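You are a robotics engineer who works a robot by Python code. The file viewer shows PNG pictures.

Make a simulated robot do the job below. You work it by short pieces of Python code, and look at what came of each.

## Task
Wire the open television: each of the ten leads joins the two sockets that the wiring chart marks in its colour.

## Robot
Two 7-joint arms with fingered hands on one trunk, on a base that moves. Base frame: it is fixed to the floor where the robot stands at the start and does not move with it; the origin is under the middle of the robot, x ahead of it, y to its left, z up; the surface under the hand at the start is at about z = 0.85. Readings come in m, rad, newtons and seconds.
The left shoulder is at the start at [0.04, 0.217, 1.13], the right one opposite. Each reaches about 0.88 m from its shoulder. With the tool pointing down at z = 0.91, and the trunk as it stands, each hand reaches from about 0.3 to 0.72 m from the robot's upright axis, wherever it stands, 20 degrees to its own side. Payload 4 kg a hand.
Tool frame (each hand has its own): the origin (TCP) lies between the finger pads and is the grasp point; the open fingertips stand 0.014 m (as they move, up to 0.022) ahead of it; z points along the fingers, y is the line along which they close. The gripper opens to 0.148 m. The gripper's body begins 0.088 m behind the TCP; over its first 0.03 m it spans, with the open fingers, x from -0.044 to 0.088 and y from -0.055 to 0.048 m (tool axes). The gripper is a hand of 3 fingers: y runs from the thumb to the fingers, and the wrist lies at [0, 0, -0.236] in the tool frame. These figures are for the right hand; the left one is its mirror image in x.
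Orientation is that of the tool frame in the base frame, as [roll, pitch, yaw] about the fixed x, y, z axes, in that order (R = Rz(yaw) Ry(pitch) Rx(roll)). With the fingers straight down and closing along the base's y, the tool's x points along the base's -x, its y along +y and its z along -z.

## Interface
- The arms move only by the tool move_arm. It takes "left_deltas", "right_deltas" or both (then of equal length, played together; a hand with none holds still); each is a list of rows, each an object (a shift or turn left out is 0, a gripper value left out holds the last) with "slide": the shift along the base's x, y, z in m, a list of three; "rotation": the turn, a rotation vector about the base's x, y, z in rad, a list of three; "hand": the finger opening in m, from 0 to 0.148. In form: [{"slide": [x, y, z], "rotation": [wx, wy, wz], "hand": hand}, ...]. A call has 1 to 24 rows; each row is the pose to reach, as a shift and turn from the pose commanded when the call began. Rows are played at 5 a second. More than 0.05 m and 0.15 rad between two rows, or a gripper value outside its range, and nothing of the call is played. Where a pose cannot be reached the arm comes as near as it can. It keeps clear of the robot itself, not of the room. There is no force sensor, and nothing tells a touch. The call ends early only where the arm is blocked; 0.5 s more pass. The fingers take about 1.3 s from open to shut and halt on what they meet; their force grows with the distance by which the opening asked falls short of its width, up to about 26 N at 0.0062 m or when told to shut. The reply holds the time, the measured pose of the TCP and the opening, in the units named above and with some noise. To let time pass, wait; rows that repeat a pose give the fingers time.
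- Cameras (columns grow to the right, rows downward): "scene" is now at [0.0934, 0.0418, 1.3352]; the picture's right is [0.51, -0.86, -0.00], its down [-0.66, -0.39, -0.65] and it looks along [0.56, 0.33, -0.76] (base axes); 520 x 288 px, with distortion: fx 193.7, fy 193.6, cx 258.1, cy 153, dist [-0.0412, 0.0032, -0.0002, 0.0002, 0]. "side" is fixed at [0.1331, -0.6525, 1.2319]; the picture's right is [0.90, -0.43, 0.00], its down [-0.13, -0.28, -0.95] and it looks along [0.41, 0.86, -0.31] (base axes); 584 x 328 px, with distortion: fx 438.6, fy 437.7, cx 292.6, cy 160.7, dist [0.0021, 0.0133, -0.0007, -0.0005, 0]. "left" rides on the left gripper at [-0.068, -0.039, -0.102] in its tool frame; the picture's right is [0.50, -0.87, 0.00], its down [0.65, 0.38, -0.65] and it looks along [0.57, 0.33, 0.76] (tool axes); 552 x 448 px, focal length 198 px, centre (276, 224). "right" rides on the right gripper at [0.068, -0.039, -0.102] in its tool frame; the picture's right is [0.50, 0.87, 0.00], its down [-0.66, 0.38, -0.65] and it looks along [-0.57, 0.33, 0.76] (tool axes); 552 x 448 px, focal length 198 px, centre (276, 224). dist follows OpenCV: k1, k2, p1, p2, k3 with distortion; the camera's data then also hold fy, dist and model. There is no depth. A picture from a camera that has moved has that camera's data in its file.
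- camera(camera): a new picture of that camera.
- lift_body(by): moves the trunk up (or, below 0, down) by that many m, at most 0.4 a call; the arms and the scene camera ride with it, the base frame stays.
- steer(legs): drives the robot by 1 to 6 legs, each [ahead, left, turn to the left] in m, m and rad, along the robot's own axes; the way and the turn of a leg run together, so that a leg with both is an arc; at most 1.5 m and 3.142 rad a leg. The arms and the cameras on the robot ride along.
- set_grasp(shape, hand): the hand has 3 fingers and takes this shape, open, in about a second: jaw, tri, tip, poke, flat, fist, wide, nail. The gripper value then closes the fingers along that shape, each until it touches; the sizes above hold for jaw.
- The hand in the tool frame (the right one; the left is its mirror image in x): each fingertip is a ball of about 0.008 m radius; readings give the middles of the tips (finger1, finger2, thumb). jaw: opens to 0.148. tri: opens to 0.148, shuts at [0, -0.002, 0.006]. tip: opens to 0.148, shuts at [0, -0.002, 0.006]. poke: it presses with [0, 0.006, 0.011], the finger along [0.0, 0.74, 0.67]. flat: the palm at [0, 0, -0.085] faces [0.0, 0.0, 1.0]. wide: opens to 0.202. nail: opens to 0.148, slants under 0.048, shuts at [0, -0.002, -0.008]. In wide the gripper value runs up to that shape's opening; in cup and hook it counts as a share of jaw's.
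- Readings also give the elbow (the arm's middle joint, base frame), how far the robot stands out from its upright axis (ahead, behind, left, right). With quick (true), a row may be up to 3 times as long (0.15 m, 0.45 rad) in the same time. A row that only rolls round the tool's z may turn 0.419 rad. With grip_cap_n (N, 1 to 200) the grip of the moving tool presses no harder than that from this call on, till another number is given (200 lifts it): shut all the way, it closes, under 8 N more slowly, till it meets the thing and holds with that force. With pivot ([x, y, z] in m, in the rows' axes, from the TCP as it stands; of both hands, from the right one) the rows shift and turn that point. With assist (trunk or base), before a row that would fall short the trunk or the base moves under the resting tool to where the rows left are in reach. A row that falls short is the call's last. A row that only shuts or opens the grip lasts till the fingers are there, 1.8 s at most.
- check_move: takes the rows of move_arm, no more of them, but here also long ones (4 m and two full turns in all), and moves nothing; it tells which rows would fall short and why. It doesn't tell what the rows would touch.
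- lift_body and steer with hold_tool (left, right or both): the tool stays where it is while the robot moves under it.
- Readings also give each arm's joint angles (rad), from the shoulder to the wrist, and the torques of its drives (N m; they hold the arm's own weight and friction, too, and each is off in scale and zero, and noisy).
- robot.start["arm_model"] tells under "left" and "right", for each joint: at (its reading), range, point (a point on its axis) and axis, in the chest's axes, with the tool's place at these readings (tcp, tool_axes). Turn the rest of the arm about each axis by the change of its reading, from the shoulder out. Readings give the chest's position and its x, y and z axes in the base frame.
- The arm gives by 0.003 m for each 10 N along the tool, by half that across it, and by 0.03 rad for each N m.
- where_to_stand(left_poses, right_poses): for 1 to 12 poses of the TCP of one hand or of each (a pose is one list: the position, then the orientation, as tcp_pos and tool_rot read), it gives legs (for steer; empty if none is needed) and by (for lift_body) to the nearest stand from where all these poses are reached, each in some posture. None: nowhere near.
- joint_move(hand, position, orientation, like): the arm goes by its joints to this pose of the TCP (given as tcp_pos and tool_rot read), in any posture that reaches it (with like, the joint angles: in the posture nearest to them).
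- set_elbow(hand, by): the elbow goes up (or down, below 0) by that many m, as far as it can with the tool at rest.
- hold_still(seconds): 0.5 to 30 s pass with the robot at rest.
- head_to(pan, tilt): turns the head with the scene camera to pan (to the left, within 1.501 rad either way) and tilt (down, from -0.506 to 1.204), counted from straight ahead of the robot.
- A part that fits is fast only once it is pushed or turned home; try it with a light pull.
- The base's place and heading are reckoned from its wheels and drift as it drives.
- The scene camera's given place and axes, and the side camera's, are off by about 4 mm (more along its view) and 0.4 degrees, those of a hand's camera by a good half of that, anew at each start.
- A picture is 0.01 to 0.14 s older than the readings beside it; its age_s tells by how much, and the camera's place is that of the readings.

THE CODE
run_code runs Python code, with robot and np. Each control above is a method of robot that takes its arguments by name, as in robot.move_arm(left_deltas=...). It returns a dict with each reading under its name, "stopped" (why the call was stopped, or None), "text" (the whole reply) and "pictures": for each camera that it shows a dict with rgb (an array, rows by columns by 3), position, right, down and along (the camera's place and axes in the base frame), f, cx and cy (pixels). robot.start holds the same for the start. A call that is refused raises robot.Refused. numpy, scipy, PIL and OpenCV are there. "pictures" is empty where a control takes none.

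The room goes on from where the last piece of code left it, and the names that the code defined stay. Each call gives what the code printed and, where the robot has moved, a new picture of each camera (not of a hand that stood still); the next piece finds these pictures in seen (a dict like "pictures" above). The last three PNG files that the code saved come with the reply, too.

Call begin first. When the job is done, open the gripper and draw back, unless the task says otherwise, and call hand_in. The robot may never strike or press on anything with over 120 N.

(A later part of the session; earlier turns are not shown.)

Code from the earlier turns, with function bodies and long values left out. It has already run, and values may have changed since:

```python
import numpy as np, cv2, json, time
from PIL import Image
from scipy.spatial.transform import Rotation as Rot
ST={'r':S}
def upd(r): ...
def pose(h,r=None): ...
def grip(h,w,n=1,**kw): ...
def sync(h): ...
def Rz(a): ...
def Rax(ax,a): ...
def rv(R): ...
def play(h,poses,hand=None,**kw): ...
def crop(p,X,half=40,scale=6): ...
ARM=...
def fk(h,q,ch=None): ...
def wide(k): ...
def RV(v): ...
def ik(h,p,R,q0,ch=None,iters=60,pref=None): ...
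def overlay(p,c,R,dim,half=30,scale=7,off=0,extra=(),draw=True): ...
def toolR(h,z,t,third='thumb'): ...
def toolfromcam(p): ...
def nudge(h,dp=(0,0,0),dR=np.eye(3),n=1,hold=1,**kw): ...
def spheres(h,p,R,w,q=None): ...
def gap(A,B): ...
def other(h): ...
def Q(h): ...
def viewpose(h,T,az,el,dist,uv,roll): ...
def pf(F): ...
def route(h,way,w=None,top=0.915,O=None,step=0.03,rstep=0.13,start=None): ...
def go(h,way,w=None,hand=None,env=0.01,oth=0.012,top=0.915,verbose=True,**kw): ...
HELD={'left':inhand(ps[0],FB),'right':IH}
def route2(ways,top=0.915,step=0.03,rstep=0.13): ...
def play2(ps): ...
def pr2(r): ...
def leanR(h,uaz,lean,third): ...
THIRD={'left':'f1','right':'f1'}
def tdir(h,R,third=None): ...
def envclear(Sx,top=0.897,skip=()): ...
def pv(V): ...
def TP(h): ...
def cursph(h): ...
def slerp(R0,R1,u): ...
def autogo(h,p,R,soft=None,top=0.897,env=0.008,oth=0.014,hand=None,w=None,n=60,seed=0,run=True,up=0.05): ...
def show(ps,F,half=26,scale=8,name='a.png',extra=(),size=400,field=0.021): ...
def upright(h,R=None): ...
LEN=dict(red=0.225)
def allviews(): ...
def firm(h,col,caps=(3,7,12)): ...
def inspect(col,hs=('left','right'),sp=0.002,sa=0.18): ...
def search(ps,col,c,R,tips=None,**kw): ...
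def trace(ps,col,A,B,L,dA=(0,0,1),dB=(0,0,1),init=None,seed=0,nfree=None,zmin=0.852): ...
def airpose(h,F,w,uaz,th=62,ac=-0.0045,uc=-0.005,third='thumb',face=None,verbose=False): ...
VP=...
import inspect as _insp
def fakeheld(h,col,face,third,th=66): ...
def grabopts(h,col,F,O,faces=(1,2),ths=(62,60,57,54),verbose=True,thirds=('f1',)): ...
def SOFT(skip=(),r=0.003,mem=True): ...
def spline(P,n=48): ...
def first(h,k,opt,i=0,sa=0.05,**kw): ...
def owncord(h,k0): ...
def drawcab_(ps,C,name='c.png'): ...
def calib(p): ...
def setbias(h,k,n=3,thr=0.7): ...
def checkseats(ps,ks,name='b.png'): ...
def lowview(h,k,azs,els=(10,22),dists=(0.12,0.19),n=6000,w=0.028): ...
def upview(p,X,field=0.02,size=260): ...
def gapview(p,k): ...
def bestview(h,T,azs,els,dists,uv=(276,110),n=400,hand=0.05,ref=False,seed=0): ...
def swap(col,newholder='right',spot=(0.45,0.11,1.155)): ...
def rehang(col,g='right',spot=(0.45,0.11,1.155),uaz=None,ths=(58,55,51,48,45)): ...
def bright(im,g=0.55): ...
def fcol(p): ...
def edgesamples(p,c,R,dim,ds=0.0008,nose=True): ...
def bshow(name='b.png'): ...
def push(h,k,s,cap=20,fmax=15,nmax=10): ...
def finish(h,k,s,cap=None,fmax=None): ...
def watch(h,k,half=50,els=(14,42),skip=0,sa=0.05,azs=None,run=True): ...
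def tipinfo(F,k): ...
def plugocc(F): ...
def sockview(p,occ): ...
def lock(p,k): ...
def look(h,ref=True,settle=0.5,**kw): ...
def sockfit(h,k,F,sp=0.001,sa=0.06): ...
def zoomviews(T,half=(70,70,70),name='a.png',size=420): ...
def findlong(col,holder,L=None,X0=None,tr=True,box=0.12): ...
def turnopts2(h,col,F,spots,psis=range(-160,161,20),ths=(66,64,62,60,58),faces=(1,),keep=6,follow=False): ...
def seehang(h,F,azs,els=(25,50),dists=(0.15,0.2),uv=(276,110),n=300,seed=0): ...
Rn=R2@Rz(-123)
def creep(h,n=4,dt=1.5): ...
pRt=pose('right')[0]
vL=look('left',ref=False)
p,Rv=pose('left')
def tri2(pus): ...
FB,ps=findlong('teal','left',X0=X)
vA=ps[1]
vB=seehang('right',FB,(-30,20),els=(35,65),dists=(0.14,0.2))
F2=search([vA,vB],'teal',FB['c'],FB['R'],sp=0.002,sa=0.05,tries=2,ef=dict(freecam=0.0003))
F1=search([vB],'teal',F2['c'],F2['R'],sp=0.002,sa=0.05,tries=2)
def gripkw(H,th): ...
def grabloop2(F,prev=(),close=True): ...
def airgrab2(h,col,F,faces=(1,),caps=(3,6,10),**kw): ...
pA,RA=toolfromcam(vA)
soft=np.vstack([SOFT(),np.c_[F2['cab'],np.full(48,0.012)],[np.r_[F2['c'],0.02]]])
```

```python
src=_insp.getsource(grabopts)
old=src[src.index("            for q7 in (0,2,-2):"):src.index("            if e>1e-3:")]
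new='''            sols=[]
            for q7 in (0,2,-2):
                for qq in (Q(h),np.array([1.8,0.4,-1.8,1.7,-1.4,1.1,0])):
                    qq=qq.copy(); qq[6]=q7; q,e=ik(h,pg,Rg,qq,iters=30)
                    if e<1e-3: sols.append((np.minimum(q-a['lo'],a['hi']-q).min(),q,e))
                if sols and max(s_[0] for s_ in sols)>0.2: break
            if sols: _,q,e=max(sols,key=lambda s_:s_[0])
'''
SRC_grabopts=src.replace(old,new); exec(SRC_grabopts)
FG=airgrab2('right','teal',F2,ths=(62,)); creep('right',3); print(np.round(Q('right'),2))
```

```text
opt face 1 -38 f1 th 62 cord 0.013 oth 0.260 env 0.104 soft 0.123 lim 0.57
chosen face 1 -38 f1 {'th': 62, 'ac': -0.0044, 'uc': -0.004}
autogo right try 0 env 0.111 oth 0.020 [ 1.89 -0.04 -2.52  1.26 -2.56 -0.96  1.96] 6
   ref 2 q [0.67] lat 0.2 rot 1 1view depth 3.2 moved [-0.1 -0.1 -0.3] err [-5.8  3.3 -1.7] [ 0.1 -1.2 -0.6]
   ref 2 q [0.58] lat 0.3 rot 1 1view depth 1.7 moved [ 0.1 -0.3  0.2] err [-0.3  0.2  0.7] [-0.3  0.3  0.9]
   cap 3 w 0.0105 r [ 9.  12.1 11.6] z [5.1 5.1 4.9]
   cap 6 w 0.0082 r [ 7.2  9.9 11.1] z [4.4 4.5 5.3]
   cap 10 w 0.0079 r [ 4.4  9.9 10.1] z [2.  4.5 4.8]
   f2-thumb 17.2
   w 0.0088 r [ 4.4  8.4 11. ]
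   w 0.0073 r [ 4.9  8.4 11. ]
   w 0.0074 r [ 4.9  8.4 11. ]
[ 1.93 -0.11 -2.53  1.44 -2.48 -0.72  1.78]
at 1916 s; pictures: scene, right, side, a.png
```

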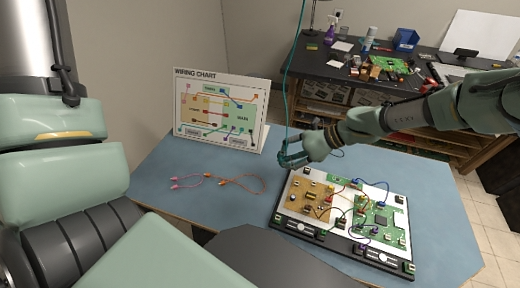

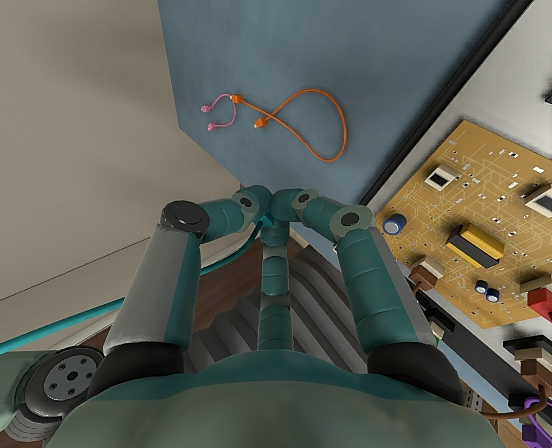

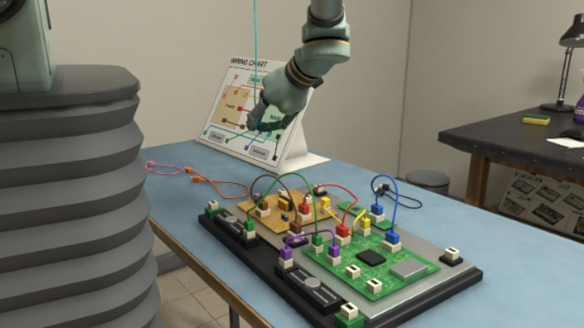

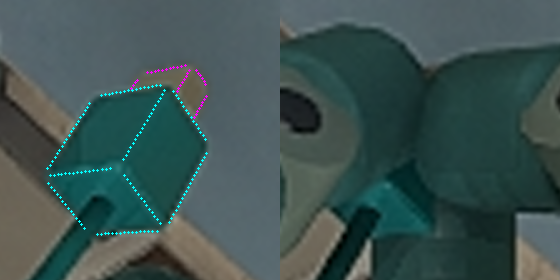

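```python
p,Rr_=pose('right'); Rt_=leanR('right',-76,20,'f1')
r=route('right',[(p+[0,0,0.01],Rt_)],step=0.01,rstep=0.06); print(r['ok'],np.round(r['q'],2),r['lim'])
go('left',[(np.array([0.40,0.20,1.44]),Rn)],verbose=False)
go('right',[(p+[0,0,0.01],Rt_)],step=0.01,rstep=0.06); print(np.round(Q('right'),2),ST['r']['right_width'])
pRt=pose('right')[0]; p,Rv=viewpose('left',pRt,115,18,0.17,(276,110),150)
go('left',[(np.array([0.42,0.28,1.36]),slerp(Rn,Rv,0.3)),(p+[0,0.06,0.1],Rv),(p,Rv)],step=0.015,rstep=0.09)
inspect('teal',hs=('right',),sp=0.003,sa=0.3); vL=look('left',ref=False); print(ST['r']['right_width'],np.round(TP('right')*1000,1)); Image.fromarray(crop(vL,pRt,40,10)).save('b.png')
```

```text
False [ 2.1  -0.26 -2.53  1.48 -2.83 -0.63  2.72] 0
route right ok False env 0.097 oth 0.168 lim 0.00 [ 2.09 -0.26 -2.53  1.48 -2.83 -0.63  2.73] 15
Traceback (most recent call last):
  File "code278", line 4, in <module>
    go('right',[(p+[0,0,0.01],Rt_)],step=0.01,rstep=0.06); print(np.round(Q('right'),2),ST['r']['right_width'])
    ~~^^^^^^^^^^^^^^^^^^^^^^^^^^^^^^^^^^^^^^^^^^^^^^^^^^^
  File "code31", line 30, in go
    if not r['ok'] or r['env']<env or r['oth']<oth: raise RuntimeError('route not clear')
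                                                    ^^^^^^^^^^^^^^^^^^^^^^^^^^^^^^^^^^^^^
RuntimeError: route not clear
at 1918 s; pictures: scene, left, side
```

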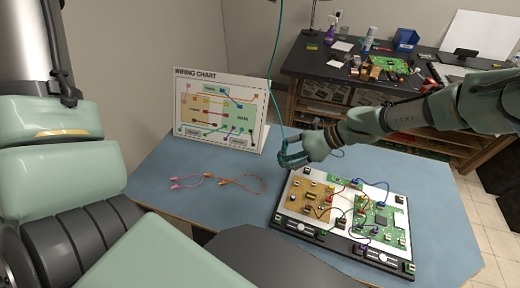

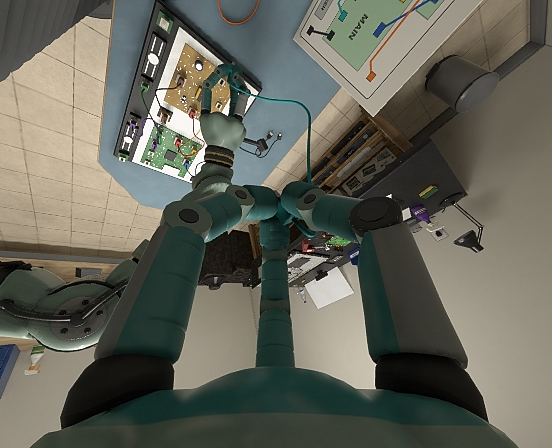

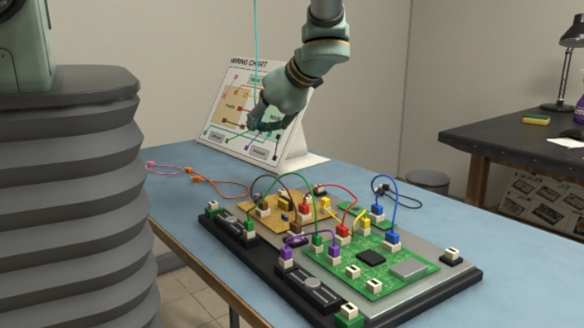

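```python
def unflip_plan(h,p,R,seed=np.array([1.8,0.3,-1.9,1.7,-1.4,1.0,0.1]),N=24,hold=True):
    q0=Q(h); q1,e=ik(h,p,R,seed,iters=60); p0,R0=pose(h); off=p0-fk(h,q0)[0]; ps=[]; qs=[]
    for u in np.arange(1,N+1)/N:
        q=q0+(q1-q0)*u; tgt=p0+(p-p0)*u
        if hold:
            for it in range(20):
                pp,RR,pts,axs=fk(h,q); J=np.cross(axs[:4],pp-pts[:4]).T; dq=np.linalg.pinv(J)@(tgt-off-pp); q[:4]+=np.clip(dq,-0.1,0.1)
        pp,RR,_,_=fk(h,q); ps.append((pp+off,RR)); qs.append(q.copy())
    return ps,np.array(qs),q1
p,Rr_=pose('right'); ps_,qs_,q1=unflip_plan('right',p+[0,0,0.02],leanR('right',-80,22,'f1'))
print(np.round(q1,2))
for (pp,RR),q in list(zip(ps_,qs_))[1::3]:
    Sx=spheres('right',pp,RR,0.01,q); print(np.round(pp,3),np.round(RR[:,2],2),np.round(q,2),'env %.3f oth %.3f'%(envclear(Sx).min(),gap(Sx,cursph('left'))))
```

```text
[ 1.8  -0.02 -1.93  1.51 -1.43  1.01  0.39]
[0.451 0.164 1.03 ] [-0.19  0.72 -0.67] [ 1.93 -0.07 -2.5   1.54 -2.39 -0.58  1.66] env 0.114 oth 0.251
[0.451 0.164 1.033] [-0.09  0.75 -0.65] [ 1.93 -0.01 -2.45  1.66 -2.26 -0.36  1.49] env 0.116 oth 0.257
[0.451 0.164 1.035] [ 0.01  0.74 -0.67] [ 1.93  0.02 -2.39  1.75 -2.13 -0.14  1.32] env 0.120 oth 0.250
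[0.451 0.164 1.038] [ 0.08  0.69 -0.72] [ 1.93  0.03 -2.31  1.8  -2.    0.07  1.14] env 0.124 oth 0.233
[0.451 0.164 1.04 ] [ 0.12  0.62 -0.77] [ 1.92  0.04 -2.22  1.81 -1.87  0.29  0.97] env 0.127 oth 0.210
[0.451 0.164 1.043] [ 0.12  0.54 -0.83] [ 1.9   0.03 -2.12  1.78 -1.74  0.51  0.8 ] env 0.130 oth 0.187
[0.451 0.164 1.045] [ 0.08  0.46 -0.89] [ 1.86  0.02 -2.03  1.7  -1.6   0.72  0.62] env 0.133 oth 0.162
[0.451 0.164 1.048] [-0.02  0.39 -0.92] [ 1.82 -0.01 -1.96  1.56 -1.47  0.94  0.45] env 0.135 oth 0.147
at 1918 s; pictures: none, as the robot has not moved
```

```python
sync('right'); r=play('right',ps_+[ps_[-1]]); print(np.round(Q('right'),2),ST['r']['right_width'])
assert Q('right')[5]>0.3
pRt=pose('right')[0]; p,Rv=viewpose('left',pRt,115,18,0.17,(276,110),150)
go('left',[(np.array([0.42,0.28,1.36]),slerp(Rn,Rv,0.3)),(p+[0,0.06,0.1],Rv),(p,Rv)],step=0.015,rstep=0.09)
inspect('teal',hs=('right',),sp=0.003,sa=0.3); vL=look('left',ref=False); print(ST['r']['right_width'],np.round(TP('right')*1000,1)); Image.fromarray(crop(vL,pRt,40,10)).save('b.png')
```

```text
!! off right err [-0.0012  0.0013 -0.0005] 0.11545013711713659
right hand out of reach, approached as far as the arm can: row 23 (row 23: joint 3, 5 at its end (1 is at the shoulder); short by 0.001 m and 0.052 rad)
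right joints allow a turn about the tool's z of: [0.0, -5.76]
[ 2.22 -0.33 -2.56  1.62 -2.84 -0.4   2.89] 0.0094
Traceback (most recent call last):
  File "code280", line 2, in <module>
    assert Q('right')[5]>0.3
           ^^^^^^^^^^^^^^^^^
AssertionError
at 1923 s; pictures: scene, right, side
```

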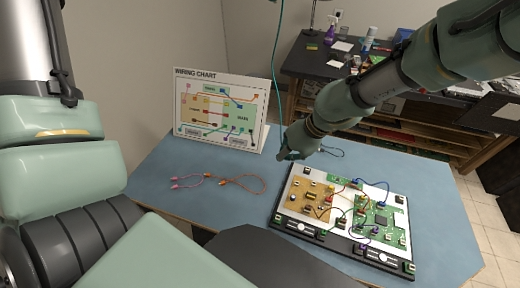

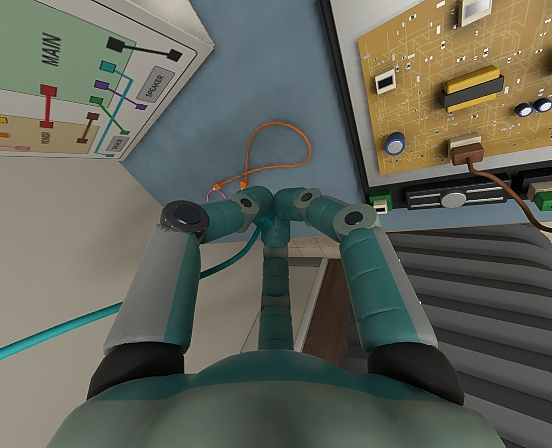

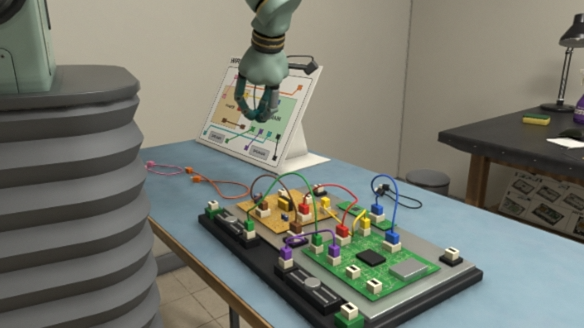

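```python
go('left',[(np.array([0.42,0.30,1.33]),slerp(Rn,viewpose('left',pose('right')[0],115,18,0.17,(276,110),150)[1],0.3))],step=0.015,verbose=False)
p=pose('right')[0]; Rt_=leanR('right',-80,22,'f1'); ps_,qs_,q1=unflip_plan('right',p+[0,0,0.02],Rt_,hold=False)
for (pp,RR),q in list(zip(ps_,qs_))[1::3]:
    Sx=spheres('right',pp,RR,0.01,q); print(np.round(pp,3),np.round(RR[:,2],2),'env %.3f oth %.3f'%(envclear(Sx).min(),gap(Sx,cursph('left'))),'d %.3f'%np.linalg.norm(pp-pose('left')[0]))
```

```text
[0.458 0.198 1.062] [ 0.07  0.53 -0.85] env 0.151 oth 0.163 d 0.291
[0.479 0.231 1.082] [ 0.16  0.64 -0.75] env 0.174 oth 0.155 d 0.266
[0.503 0.244 1.097] [ 0.27  0.67 -0.69] env 0.168 oth 0.145 d 0.255
[0.524 0.24  1.102] [ 0.35  0.64 -0.69] env 0.157 oth 0.147 d 0.260
[0.534 0.225 1.095] [ 0.38  0.57 -0.73] env 0.155 oth 0.144 d 0.273
[0.527 0.205 1.082] [ 0.34  0.49 -0.8 ] env 0.165 oth 0.144 d 0.288
[0.503 0.186 1.069] [ 0.21  0.42 -0.88] env 0.158 oth 0.145 d 0.298
[0.464 0.17  1.065] [ 0.01  0.38 -0.93] env 0.153 oth 0.150 d 0.300
at 1926 s; pictures: scene, left, side
```

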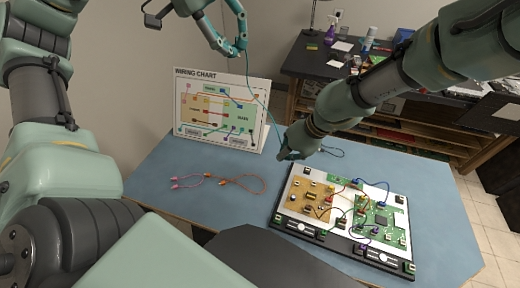

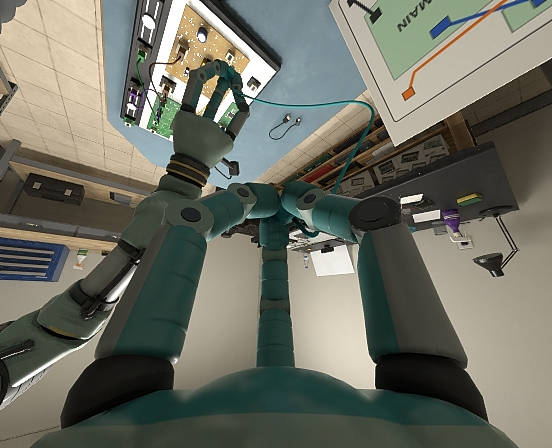

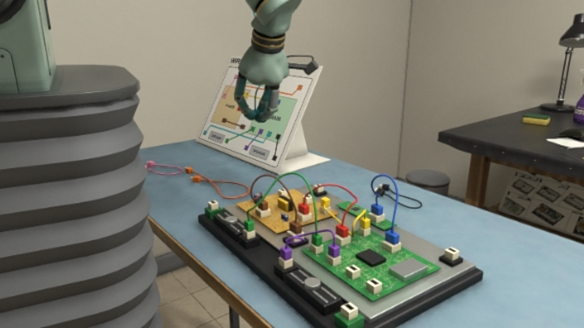

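```python
def jmove(h,p,R,like):
    r=upd(robot.joint_move(hand=h,position=[float(x) for x in p],orientation=[float(x) for x in Rot.from_matrix(R).as_euler('xyz')],like=[float(x) for x in like])); sync(h); print(np.round(Q(h),2),pose(h)[0],ST['r'][h+'_width']); return r
r=jmove('right',p+[0,0,0.02],Rt_,q1)
```

```text
Traceback (most recent call last):
  File "code282", line 3, in <module>
    r=jmove('right',p+[0,0,0.02],Rt_,q1)
  File "code282", line 2, in jmove
    r=upd(robot.joint_move(hand=h,position=[float(x) for x in p],orientation=[float(x) for x in Rot.from_matrix(R).as_euler('xyz')],like=[float(x) for x in like])); sync(h); print(np.round(Q(h),2),pose(h)[0],ST['r'][h+'_width']); return r
          ~~~~~~~~~~~~~~~~^^^^^^^^^^^^^^^^^^^^^^^^^^^^^^^^^^^^^^^^^^^^^^^^^^^^^^^^^^^^^^^^^^^^^^^^^^^^^^^^^^^^^^^^^^^^^^^^^^^^^^^^^^^^^^^^^^^^^^^^^^^^^^^^^^^^^^^^
Refused: it found no way there; nothing moved
at 1926 s; pictures: scene, side
```

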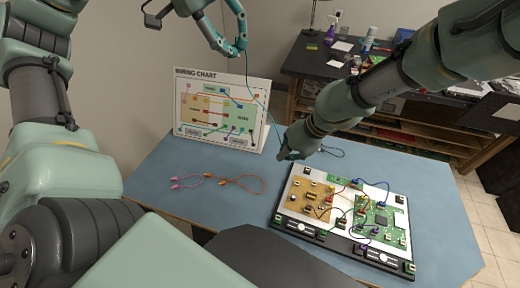

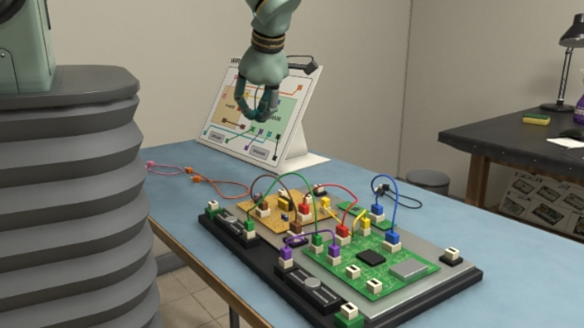

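```python
pg_,Rg_=airpose('right',FG,False,-38,third='f1',face=1,**ST['grab'][5]); p0,R0=pose('right')
sync('right'); play('right',[(p0,slerp(R0,Rg_,u)) for u in np.linspace(0.1,1,10)]); print(np.round(Q('right'),2),ST['r']['right_elbow'])
r=upd(robot.set_elbow(hand='right',by=-0.06)); sync('right'); print(np.round(Q('right'),2),ST['r']['right_elbow'],ST['r']['right_width'])
```

```text
[ 1.93 -0.06 -2.44  1.44 -2.65 -0.75  1.94] [0.3871, -0.1756, 1.388]
[ 1.9  -0.04 -2.38  1.44 -2.76 -0.73  2.01] [0.391, -0.1825, 1.3812] 0.0077
at 1930 s; pictures: scene, right, side
```

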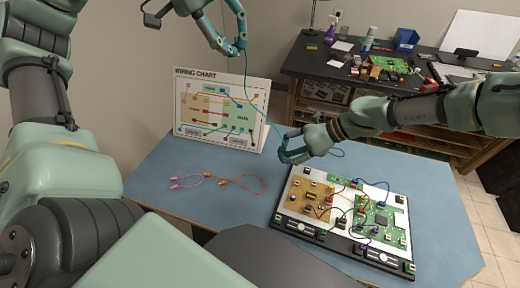

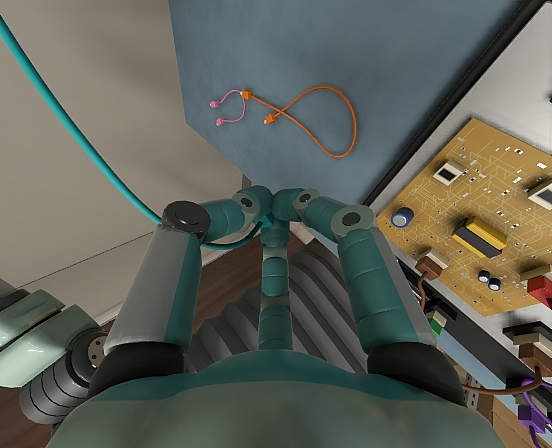

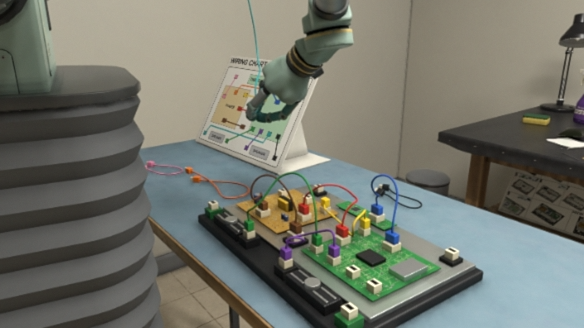

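```python
def unflip(h,goal=0.5,step=0.13,nmax=14,dp=(0,0,0)):
    tgt=pose(h)[0]+np.array(dp)
    for i in range(nmax):
        q=Q(h).copy(); p0,R0=pose(h)
        if q[5]>goal: break
        pf0,Rf0=fk(h,q)[:2]; off=p0-pf0; q[5]+=step; t=p0+np.clip(tgt-p0,-0.01,0.01)
        for it in range(10):
            pp,RR,pts,axs=fk(h,q); J=np.cross(axs[:4],pp-pts[:4]).T; q[:4]+=np.linalg.pinv(J)@(t-off-pp)
        pp,RR=fk(h,q)[:2]; Rn_=RR@Rf0.T@R0; Sx=spheres(h,t,Rn_,TP(h),q)
        if envclear(Sx).min()<0.02 or gap(Sx,cursph(other(h)))<0.02: print('blocked'); break
        sync(h); play(h,[(t,Rn_)]); print(np.round(Q(h),2),np.round(Rn_[:,2],2))
unflip('right',dp=(0,0,0.02))
```

```text
[ 1.95 -0.02 -2.4   1.53 -2.71 -0.61  1.97] [-0.22  0.69 -0.69]
[ 2.   -0.02 -2.41  1.61 -2.63 -0.49  1.91] [-0.15  0.71 -0.69]
[ 2.02 -0.01 -2.4   1.68 -2.62 -0.36  1.9 ] [-0.09  0.71 -0.7 ]
[ 2.05 -0.01 -2.4   1.74 -2.54 -0.23  1.84] [-0.02  0.71 -0.71]
[ 2.06 -0.01 -2.38  1.79 -2.53 -0.11  1.82] [ 0.04  0.69 -0.72]
[ 2.07 -0.02 -2.36  1.84 -2.52  0.02  1.81] [ 0.1   0.67 -0.73]
[ 2.07 -0.02 -2.32  1.88 -2.42  0.17  1.69] [ 0.16  0.64 -0.75]
[ 2.06 -0.01 -2.27  1.91 -2.38  0.31  1.63] [ 0.22  0.61 -0.76]
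[ 2.08 -0.04 -2.25  1.94 -2.39  0.44  1.66] [ 0.28  0.57 -0.78]
[ 2.08 -0.07 -2.22  1.95 -2.42  0.55  1.69] [ 0.33  0.52 -0.79]
at 1938 s; pictures: scene, right, side
```

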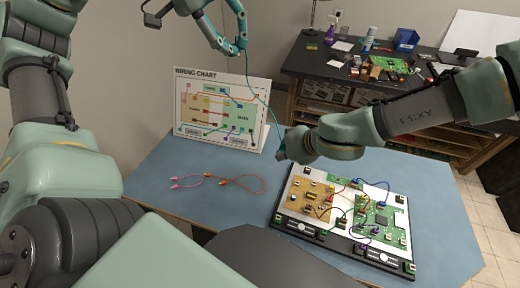

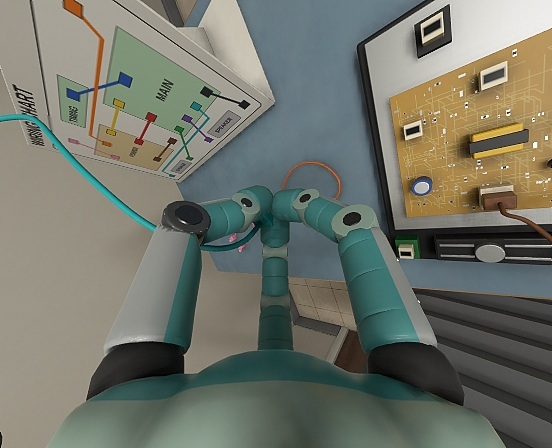

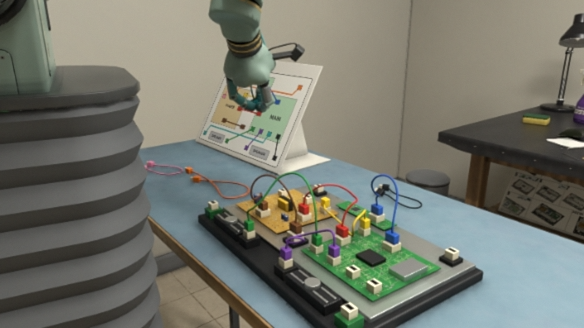

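```python
go('right',[(np.array([0.45,0.14,1.05]),leanR('right',-100,18,'f1')),(np.array([0.45,0.14,1.05]),leanR('right',-80,20,'f1'))],step=0.01,rstep=0.08); print(np.round(Q('right'),2),ST['r']['right_width'])
r=upd(robot.set_elbow(hand='right',by=-0.04)); sync('right'); print(np.round(Q('right'),2))
pRt=pose('right')[0]; p,Rv=viewpose('left',pRt,115,18,0.17,(276,110),150)
go('left',[(p+[0,0.06,0.1],Rv),(p,Rv)],step=0.015,rstep=0.09)
inspect('teal',hs=('right',),sp=0.003,sa=0.3); vL=look('left',ref=False); print(ST['r']['right_width'],np.round(TP('right')*1000,1)); Image.fromarray(crop(vL,pRt,40,10)).save('b.png')
```

```text
route right ok True env 0.120 oth 0.163 lim 0.36 [ 1.95 -0.04 -2.12  1.56 -1.17  0.85  0.34] 13
[ 1.9  -0.   -2.06  1.57 -1.29  0.92  0.37] 0.0078
[ 1.79  0.04 -1.9   1.57 -1.52  1.09  0.41]
route left ok True env 0.180 oth 0.018 lim 0.45 [ 1.24  1.27 -1.37  2.06 -1.13  0.71  1.59] 17
right q [0.56 0.62] [135, 39] [47. 48. 48.] tips [[2.6, 12.5, -0.5], [0.4, 2.7, 9.0], [0.0, 2.1, -8.3]] theta 69 moved [-2.2 -2.1 -3.4] [4.1 1.9 4.1]
0.0087 [[  4.1   1.9   3. ]
 [ -9.3   4.3   5. ]
 [ -0.4 -10.5   3.9]]
at 1948 s; pictures: scene, right, left, side, a.png, b.png
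```

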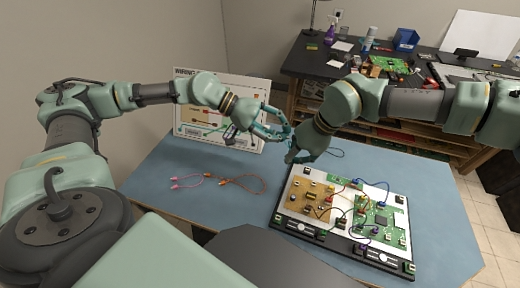

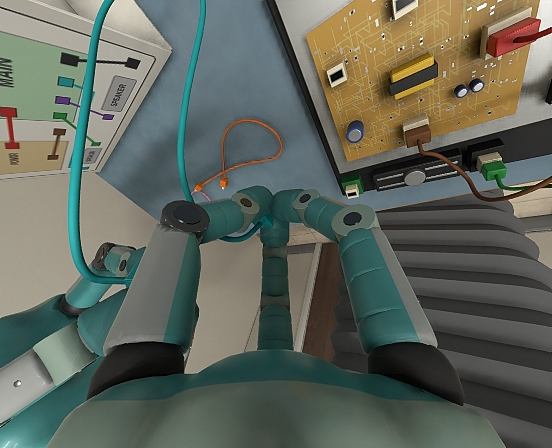

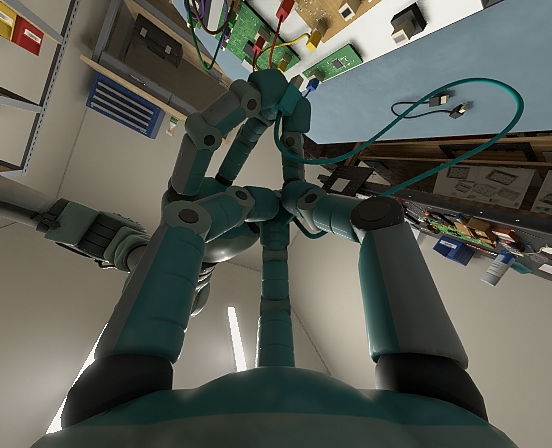

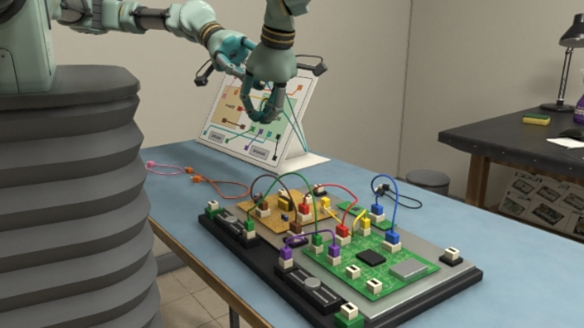

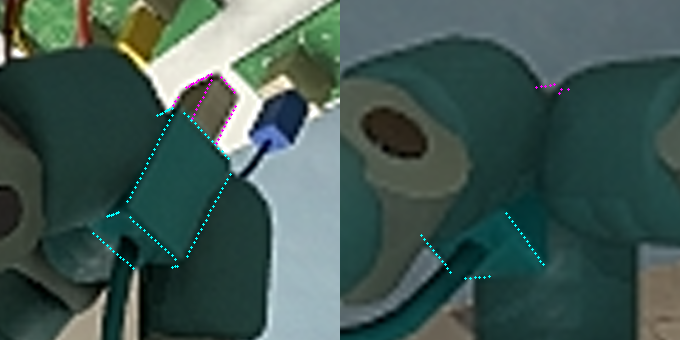

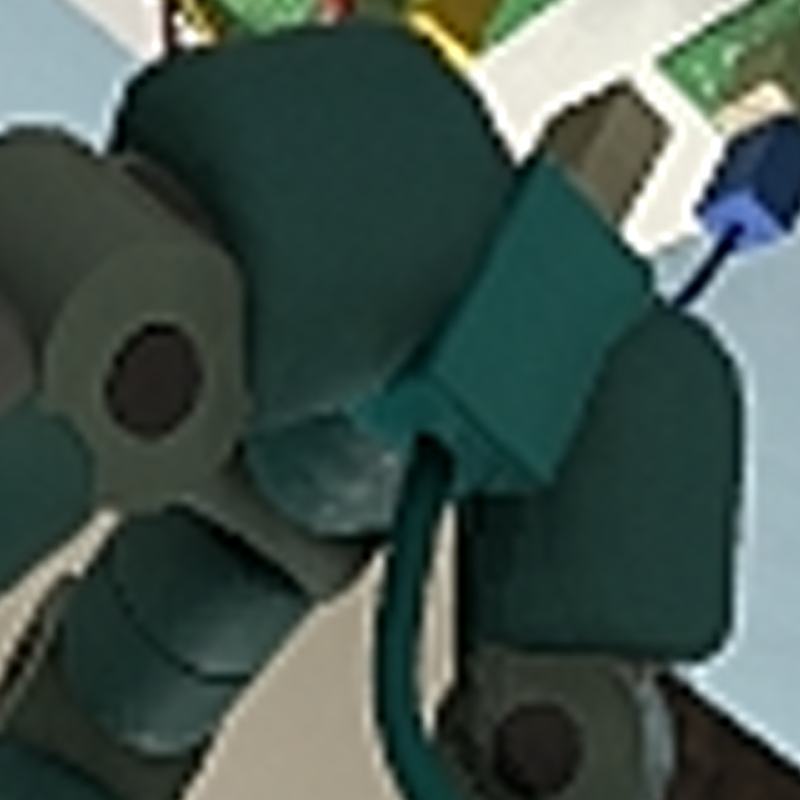

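```python
pL,RL=pose('left'); print(np.round(RL[:,2],2),np.round(-tdir('left',RL),2))
W={'left':[(np.array([0.44,0.27,1.12]),RL),(np.array([0.43,0.25,1.08]),RL),(np.array([0.41,0.20,1.05]),RL)],
   'right':[(np.array([0.43,0.12,1.15]),leanR('right',-85,17,'f1')),(np.array([0.41,0.12,1.32]),leanR('right',-90,12,'f1')),(np.array([0.40,0.12,1.43]),leanR('right',-90,10,'f1'))]}
r=route2(W,step=0.012,rstep=0.09); pr2(r); assert r['ok'] and r['oth']>0.012
play2(r['ps']); print(ST['r']['left_width'],ST['r']['right_width'])
```

```text
[ 0.28 -0.84 -0.46] [ 0.94  0.33 -0.03]
route2 True None {'left': np.float64(0.128), 'right': np.float64(0.131)} oth 0.027 dist 0.388 {'left': [1.04, 1.37, -1.41, 2.14, -1.01, 0.56, 1.36], 'right': [2.49, -0.11, -1.78, 0.97, -1.28, 2.08, -0.1]}
0.0133 0.0074
at 1956 s; pictures: scene, right, left, side
```

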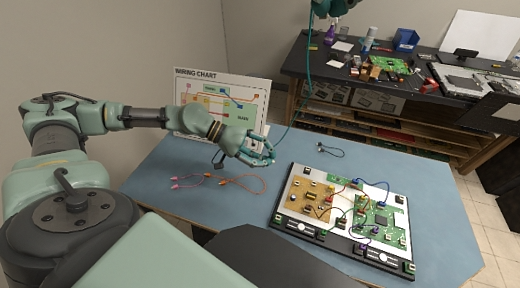

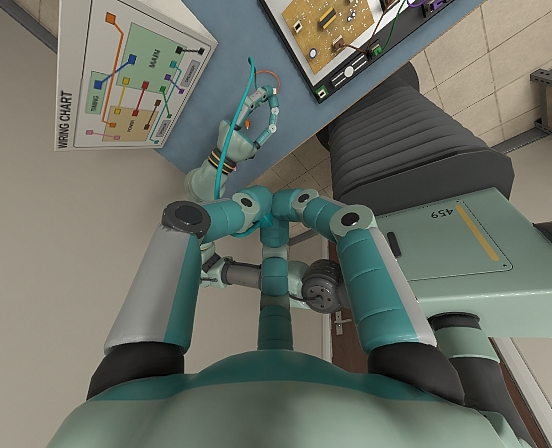

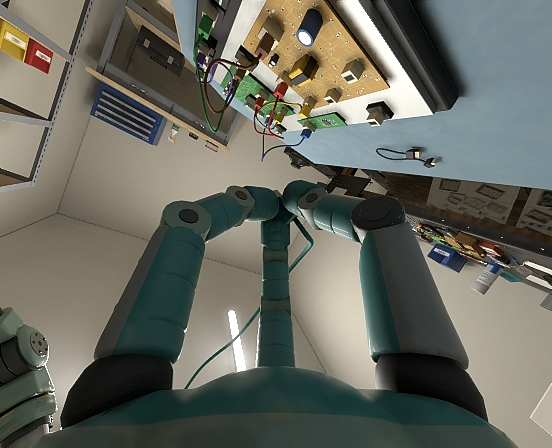

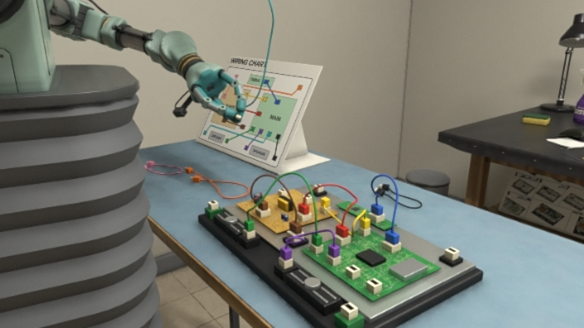

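```python
grip('left',0.06); HELD['left']=None; p,R=pose('left')
go('left',[(p-R[:,2]*0.03+[-0.03,0.02,0.01],R),(np.array([0.39,0.31,1.09]),slerp(R,upright('left'),0.4)),(np.array([0.41,0.30,1.06]),VP['left'][1])],step=0.015,hand=0.05)
upd(robot.hold_still(seconds=8)); print(np.round(Q('left'),2),ST['r']['right_width'])
FB,ps=findlong('teal','right')
```

```text
route left ok True env 0.128 oth 0.266 lim 0.53 [ 1.25  1.31 -1.24  1.99 -1.68  1.51 -0.27] 24
[ 1.28  1.31 -1.28  1.98 -1.67  1.5  -0.27] 0.0077
c [0.4284 0.1491 1.0025] a [-0.688 -0.104 -0.718] Y [ 0.27   0.882 -0.387] q [0.35 0.53] sd [0.7 0.9 0.7 3.8 2.9 3.6] s [1. 3. 2.]
vox 0.34 Z az -34 rel [ 0.029  0.029 -0.427] 2
cord cost 0.48 len 0.477 [[6.0, 1.0, 6.0], [13.0, -3.0, 24.0], [11.0, -5.0, 59.0], [8.0, -0.0, 112.0], [1.0, -6.0, 164.0], [-7.0, -18.0, 210.0], [-9.0, -18.0, 250.0], [-5.0, -12.0, 290.0], [0.0, -7.0, 335.0], [-1.0, -2.0, 390.0], [-10.0, -2.0, 437.0], [-23.0, -12.0, 444.0]]
at 1972 s; pictures: scene, left, side, a.png
```

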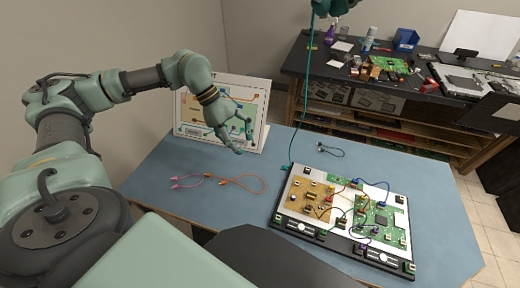

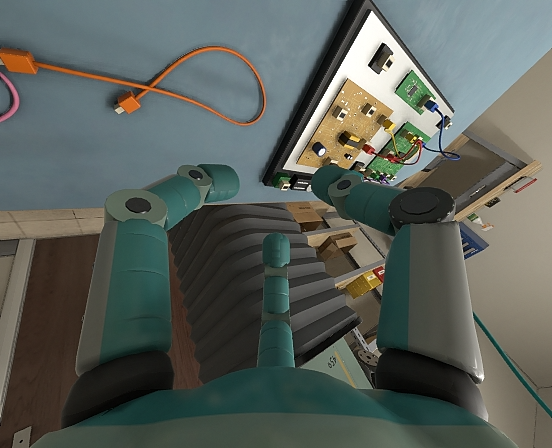

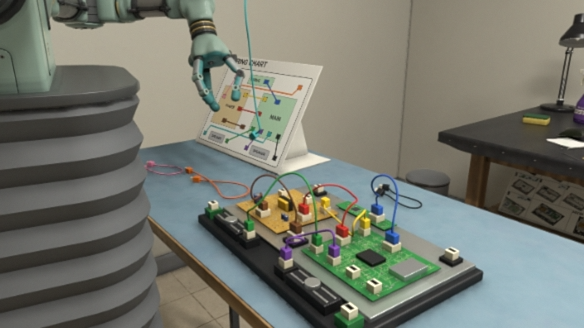

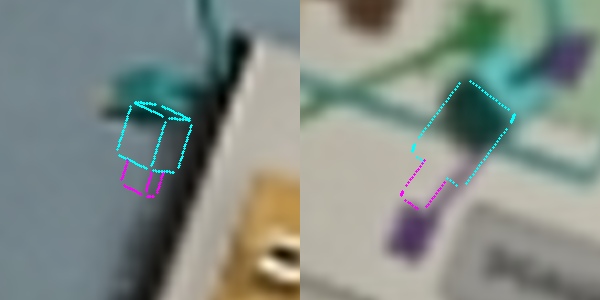

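```python
exec(_insp.getsource(seehang).replace("or q[1]>1.4: continue","or q[1]>1.4 or q[5]<0.6: continue").replace("def seehang","def seehang2"))
X=tri2([(ps[2],(286,167)),(ps[3],(255,135))]); print(X)
Ft=dict(c=X,cab=FB['cab'],R=FB['R'])
vA=seehang2('left',Ft,(70,130),els=(20,45),dists=(0.14,0.19))
Image.fromarray(crop(vA,X,45,8)).save('a.png')
```

```text
[0.4394 0.1505 1.0081]
autogo left try 0 env 0.107 oth 0.024 [ 0.88  1.3  -1.25  2.23 -1.37  0.6  -0.3 ] 5
[92.18 27.98  0.14]
at 1974 s; pictures: scene, left, side, a.png
```

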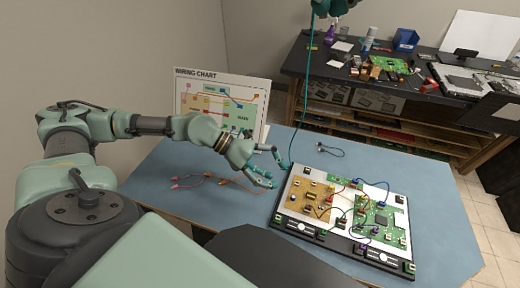

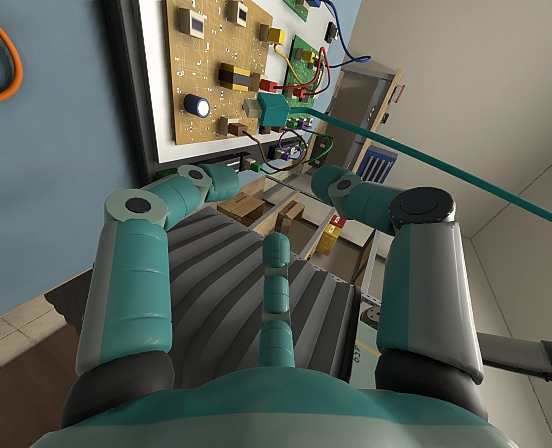

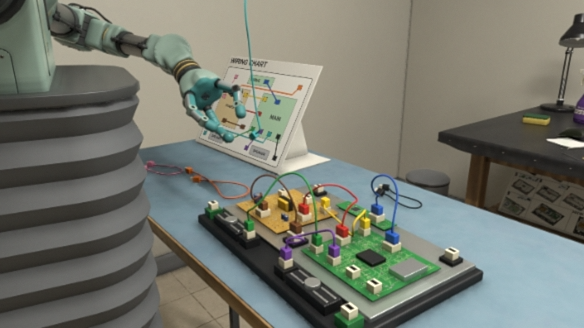

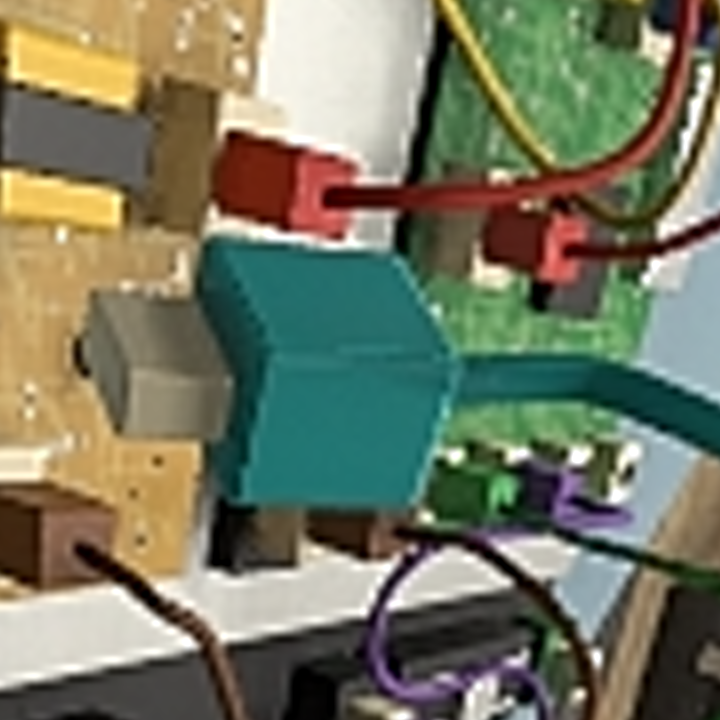

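```python
def Rfroma(a):
    a=np.array(a,float); a/=np.linalg.norm(a); y=np.cross([0,0,1.],a); y/=np.linalg.norm(y); return np.stack([a,y,np.cross(a,y)],1)
ps=allviews(); vA=ps[0]
FA=search([vA,ps[3]],'teal',X,Rfroma((-0.4,0.7,-0.6)),sp=0.003,sa=0.3,rollfree=True,tries=4,ef=dict(freecam=0.0008)); pf(FA); show([vA,ps[3]],FA)
print(np.round(FA['R'],2))
```

```text
c [0.4369 0.1526 1.0061] a [-0.207  0.821 -0.532] Y [-0.426  0.415  0.804] q [0.63 0.68] sd [0.6 0.8 0.6 1.  0.7 0.5] s [144. 143. 146. 145.]
[[-0.21 -0.43  0.88]
 [ 0.82  0.41  0.39]
 [-0.53  0.8   0.26]]
at 1975 s; pictures: scene, side, a.png
```

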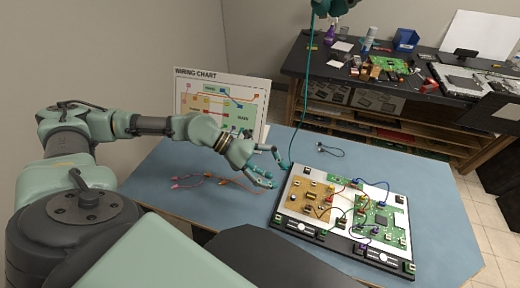

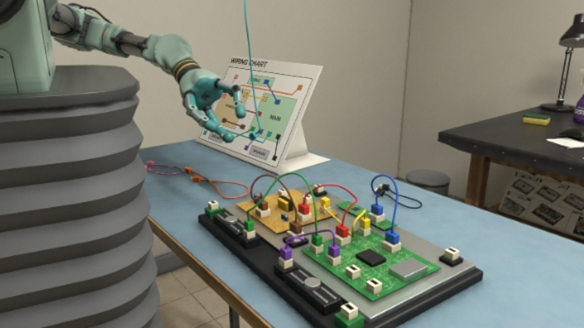

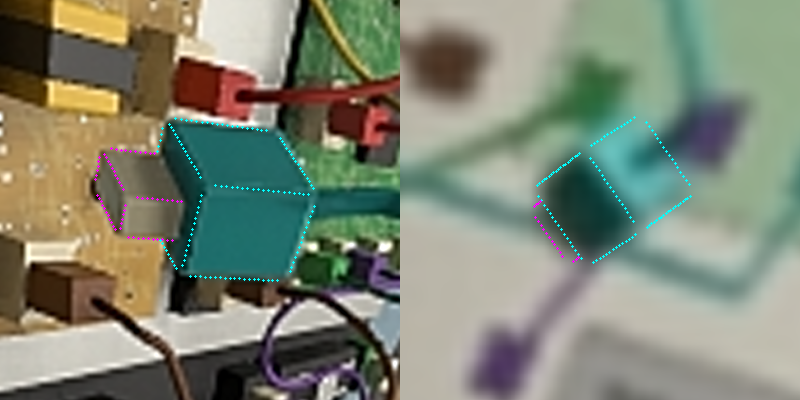

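```python
def retrace(F,col,holder,ps,L=None):
    L=L or LEN[col]; pa,Ra=pose(holder); c,Rp=HELD[holder]; A=pa+Ra@(c-Rp[:,0]*0.008); dA=-Ra@Rp[:,0]; B=F['c']-F['R'][:,0]*0.008; gg=(B-A)*[1,1,0]; n=max(3,int(L/0.07)); t=np.linspace(0,1,n+1)[:-1]
    B2=B-F['R'][:,0]*[1,1,0]*0.015; init=B2+gg*0.3*(1-t)[:,None]+np.outer(1-t,[0,0,A[2]-B[2]+0.01]); init[0]=A+dA*0.03+gg*0.5
    C,cst,_=trace(ps,col,A,B,L,dA,-F['R'][:,0],init=init); F['cab']=C; print('cord cost %.2f'%cst,np.round((C[::-1][:16:2]-F['c'])*1000).tolist())
retrace(FA,'teal','right',ps)
def graspu(h,F,u,th,ac,uc,face=1,third='f1'):
    a=F['R'][:,0]; Wd=0.006 if face==1 else 0.007; s,c=np.sin(np.radians(th)),np.cos(np.radians(th)); z=a*s-u*c; t=a*c+u*s; rs=(Wd+0.0065)/0.866
    return F['c']+a*ac+u*uc+t*rs/2-z*0.005,toolR(h,z,t,third)
p0,R0=pose('right'); out=[]
for psi in range(-180,181,15):
  Rr=Rz(psi); spot=np.array([0.42,0.15,1.03]); F2=dict(c=spot,R=Rr@FA['R']); cab=spot+(FA['cab']-FA['c'])@Rr.T; ph=spot+Rr@(p0-FA['c'])
  qh=Q('right').copy(); qh[6]+=np.radians(psi); qh,e=ik('right',ph,R0@Rz(-psi),np.clip(qh,-2.95,2.95),iters=40)
  if e>1e-3: continue
  for th in (72,80):
    pg,Rg=graspu('left',F2,-F2['R'][:,1],th,-0.003,-0.004); best=None
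    for q7 in (0,2,-2):
        q,e=ik('left',pg,Rg,np.array([1.3,1.2,-1.4,1.9,-1.4,1.0,q7]),iters=40)
        if e<1e-3:
            lim=np.minimum(q-ARM['left']['lo'],ARM['left']['hi']-q).min()
            if best is None or lim>best[0]: best=(lim,q)
    if best is None: continue
    Sx=spheres('left',pg,Rg,0.045,best[1]); gc=min(gap(spheres('left',pg,Rg,ww),np.c_[cab[:-3],np.full(45,0.002)]) for ww in (0.044,0.018))
    print(psi,th,'lim %.2f'%best[0],np.round(best[1],2),'env %.3f cord %.3f'%(envclear(Sx).min(),gc),'holder q7 %.1f'%qh[6])
```

```text
cord cost 0.49 [[2.0, -7.0, 4.0], [3.0, -12.0, 19.0], [3.0, -11.0, 47.0], [1.0, -9.0, 78.0], [-0.0, -8.0, 103.0], [-3.0, -10.0, 123.0], [-6.0, -13.0, 141.0], [-9.0, -17.0, 161.0]]
-60 72 lim 0.14 [ 0.04 -0.26 -0.71  2.08 -0.85 -2.03 -0.27] env 0.077 cord 0.014 holder q7 0.8
-60 80 lim 0.08 [ 1.86 -0.32 -2.48  2.17 -2.52  2.2  -2.43] env 0.085 cord 0.013 holder q7 0.8
-45 72 lim 0.12 [ 1.72 -0.28 -2.42  1.86 -2.65  2.63 -2.81] env 0.074 cord 0.014 holder q7 0.6
-45 80 lim 0.10 [ 1.85 -0.3  -2.44  1.96 -2.33  2.21 -2.51] env 0.081 cord 0.013 holder q7 0.6
-30 72 lim 0.06 [ 1.75 -0.34 -2.5   1.63 -2.27  2.43 -2.74] env 0.074 cord 0.014 holder q7 0.4
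-30 80 lim 0.12 [ 1.82 -0.28 -2.44  1.74 -2.18  2.26 -2.6 ] env 0.080 cord 0.013 holder q7 0.4
-15 72 lim 0.07 [ 1.69 -0.3  -2.5   1.4  -2.29  2.62 -2.94] env 0.073 cord 0.014 holder q7 0.1
-15 80 lim 0.10 [ 1.78 -0.27 -2.46  1.52 -2.07  2.34 -2.69] env 0.084 cord 0.013 holder q7 0.1
0 80 lim 0.13 [ 1.71 -0.21 -2.43  1.3  -2.16  2.59 -2.87] env 0.087 cord 0.013 holder q7 -0.1
15 80 lim 0.03 [ 1.68 -0.2  -2.51  1.09 -2.06  2.69 -2.97] env 0.085 cord 0.013 holder q7 -0.4
90 80 lim 0.28 [ 1.54  0.28 -2.29  0.85 -1.37  2.59 -2.18] env 0.079 cord 0.013 holder q7 -2.2
at 1975 s; pictures: none, as the robot has not moved
```

```python
for psi in list(range(105,166,15))+list(range(-175,-100,15)):
  Rr=Rz(psi); spot=np.array([0.42,0.15,1.03]); F2=dict(c=spot,R=Rr@FA['R']); cab=spot+(FA['cab']-FA['c'])@Rr.T; ph=spot+Rr@(p0-FA['c'])
  qh=Q('right').copy(); qh[6]-=np.radians(psi); qh,eh=ik('right',ph,R0@Rz(-psi),np.clip(qh,-2.95,2.95),iters=40)
  for th in (72,80):
    pg,Rg=graspu('left',F2,-F2['R'][:,1],th,-0.003,-0.004); best=None
    for q7 in (0,2,-2):
        q,e=ik('left',pg,Rg,np.array([1.3,1.2,-1.4,1.9,-1.4,1.0,q7]),iters=40)
        if e<1e-3:
            lim=np.minimum(q-ARM['left']['lo'],ARM['left']['hi']-q).min()
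            if best is None or lim>best[0]: best=(lim,q)
    if best is None: print(psi,th,'no ik'); continue
    Sx=spheres('left',pg,Rg,0.045,best[1]); gc=min(gap(spheres('left',pg,Rg,ww),np.c_[cab[:-3],np.full(45,0.002)]) for ww in (0.044,0.018))
    print(psi,th,'lim %.2f'%best[0],np.round(best[1],2),'env %.3f cord %.3f'%(envclear(Sx).min(),gc),'holder',np.round(ph,3),'e %.3f'%eh,np.round(qh,1))
```

```text
105 72 lim 0.42 [ 1.37  0.49 -1.9   0.93 -1.31  2.44 -1.78] env 0.028 cord 0.014 holder [0.461 0.123 1.453] e 0.005 [ 2.3 -0.3 -1.6  0.3 -2.   2.7 -2.7]
105 80 lim 0.55 [ 1.42  0.52 -1.86  1.04 -1.33  2.31 -1.63] env 0.052 cord 0.013 holder [0.461 0.123 1.453] e 0.005 [ 2.3 -0.3 -1.6  0.3 -2.   2.7 -2.7]
120 72 lim 0.84 [ 1.29  0.69 -1.7   1.17 -1.08  2.03 -1.33] env 0.046 cord 0.014 holder [0.467 0.134 1.453] e 0.016 [ 2.4 -0.3 -1.8  0.5 -1.6  2.4 -2.6]
120 80 lim 0.87 [ 1.34  0.7  -1.69  1.24 -1.16  1.96 -1.23] env 0.064 cord 0.013 holder [0.467 0.134 1.453] e 0.016 [ 2.4 -0.3 -1.8  0.5 -1.6  2.4 -2.6]
135 72 lim 1.10 [ 1.11  0.87 -1.43  1.41 -1.    1.68 -0.98] env 0.082 cord 0.014 holder [0.469 0.147 1.453] e 0.021 [ 2.4 -0.3 -2.   0.4 -1.3  2.3 -2.9]
135 80 lim 1.05 [ 1.04  0.85 -1.21  1.46 -1.27  1.75 -0.83] env 0.096 cord 0.013 holder [0.469 0.147 1.453] e 0.021 [ 2.4 -0.3 -2.   0.4 -1.3  2.3 -2.9]
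150 72 lim 0.87 [ 0.8   0.98 -1.05  1.64 -1.03  1.37 -0.65] env 0.094 cord 0.014 holder [0.468 0.16  1.453] e 0.181 [ 2.4 -0.2 -2.5  0.3 -0.6  2.1 -2.7]
150 80 lim 0.83 [ 0.92  0.99 -1.14  1.68 -1.13  1.37 -0.54] env 0.099 cord 0.013 holder [0.468 0.16  1.453] e 0.181 [ 2.4 -0.2 -2.5  0.3 -0.6  2.1 -2.7]
165 72 lim 0.64 [ 0.99  1.16 -1.46  1.87 -0.59  0.82 -0.66] env 0.094 cord 0.014 holder [0.464 0.172 1.453] e 0.145 [ 2.3 -0.2 -1.2  0.3 -1.9  2.3 -3. ]
165 80 lim 0.61 [ 0.82  1.13 -1.11  1.9  -1.05  0.95 -0.28] env 0.099 cord 0.013 holder [0.464 0.172 1.453] e 0.145 [ 2.3 -0.2 -1.2  0.3 -1.9  2.3 -3. ]
-175 72 lim 0.36 [ 0.59  1.24 -1.11  2.16 -0.73  0.27 -0.22] env 0.092 cord 0.014 holder [0.454 0.186 1.453] e 0.065 [ 2.4 -0.1 -1.7  0.9 -1.3  2.   3. ]
-175 80 lim 0.33 [ 1.13  1.27 -1.65  2.18 -0.87  0.23  0.05] env 0.098 cord 0.013 holder [0.454 0.186 1.453] e 0.065 [ 2.4 -0.1 -1.7  0.9 -1.3  2.   3. ]
-160 72 lim 0.17 [ 0.15  1.15 -0.68  2.35 -2.68  0.28  1.66] env 0.091 cord 0.014 holder [0.444 0.193 1.453] e 0.070 [ 2.4 -0.1 -1.7  0.9 -1.3  2.   2.7]
-160 80 lim 0.14 [ 0.29  1.18 -0.73  2.38 -2.44  0.47  1.44] env 0.096 cord 0.013 holder [0.444 0.193 1.453] e 0.070 [ 2.4 -0.1 -1.7  0.9 -1.3  2.   2.7]
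-145 72 no ik
-145 80 no ik
-130 72 no ik
-130 80 no ik
-115 72 no ik
-115 80 no ik
at 1975 s; pictures: none, as the robot has not moved
```

```python
go('left',[(np.array([0.44,0.32,1.09]),VP['left'][1])],step=0.015,verbose=False)
Rh=Rax(np.array([1.,-0.5,0])/np.linalg.norm([1,0.5]),15)@upright('right')@Rz(-135); print(np.round(Rh[:,2],2))
go('right',[(np.array([0.425,0.14,1.45]),Rh)],step=0.008,rstep=0.07); print(ST['r']['right_width'])
upd(robot.hold_still(seconds=10)); ps=allviews(); _=zoomviews((0.38,0.14,1.03),(50,60,90))
```

```text
[ 0.12  0.23 -0.97]
route right ok True env 0.397 oth 0.257 lim 0.26 [ 2.45 -0.14 -1.66  0.86 -1.45  2.08 -2.45] 34
0.0079
at 1997 s; pictures: scene, right, left, side, a.png
```

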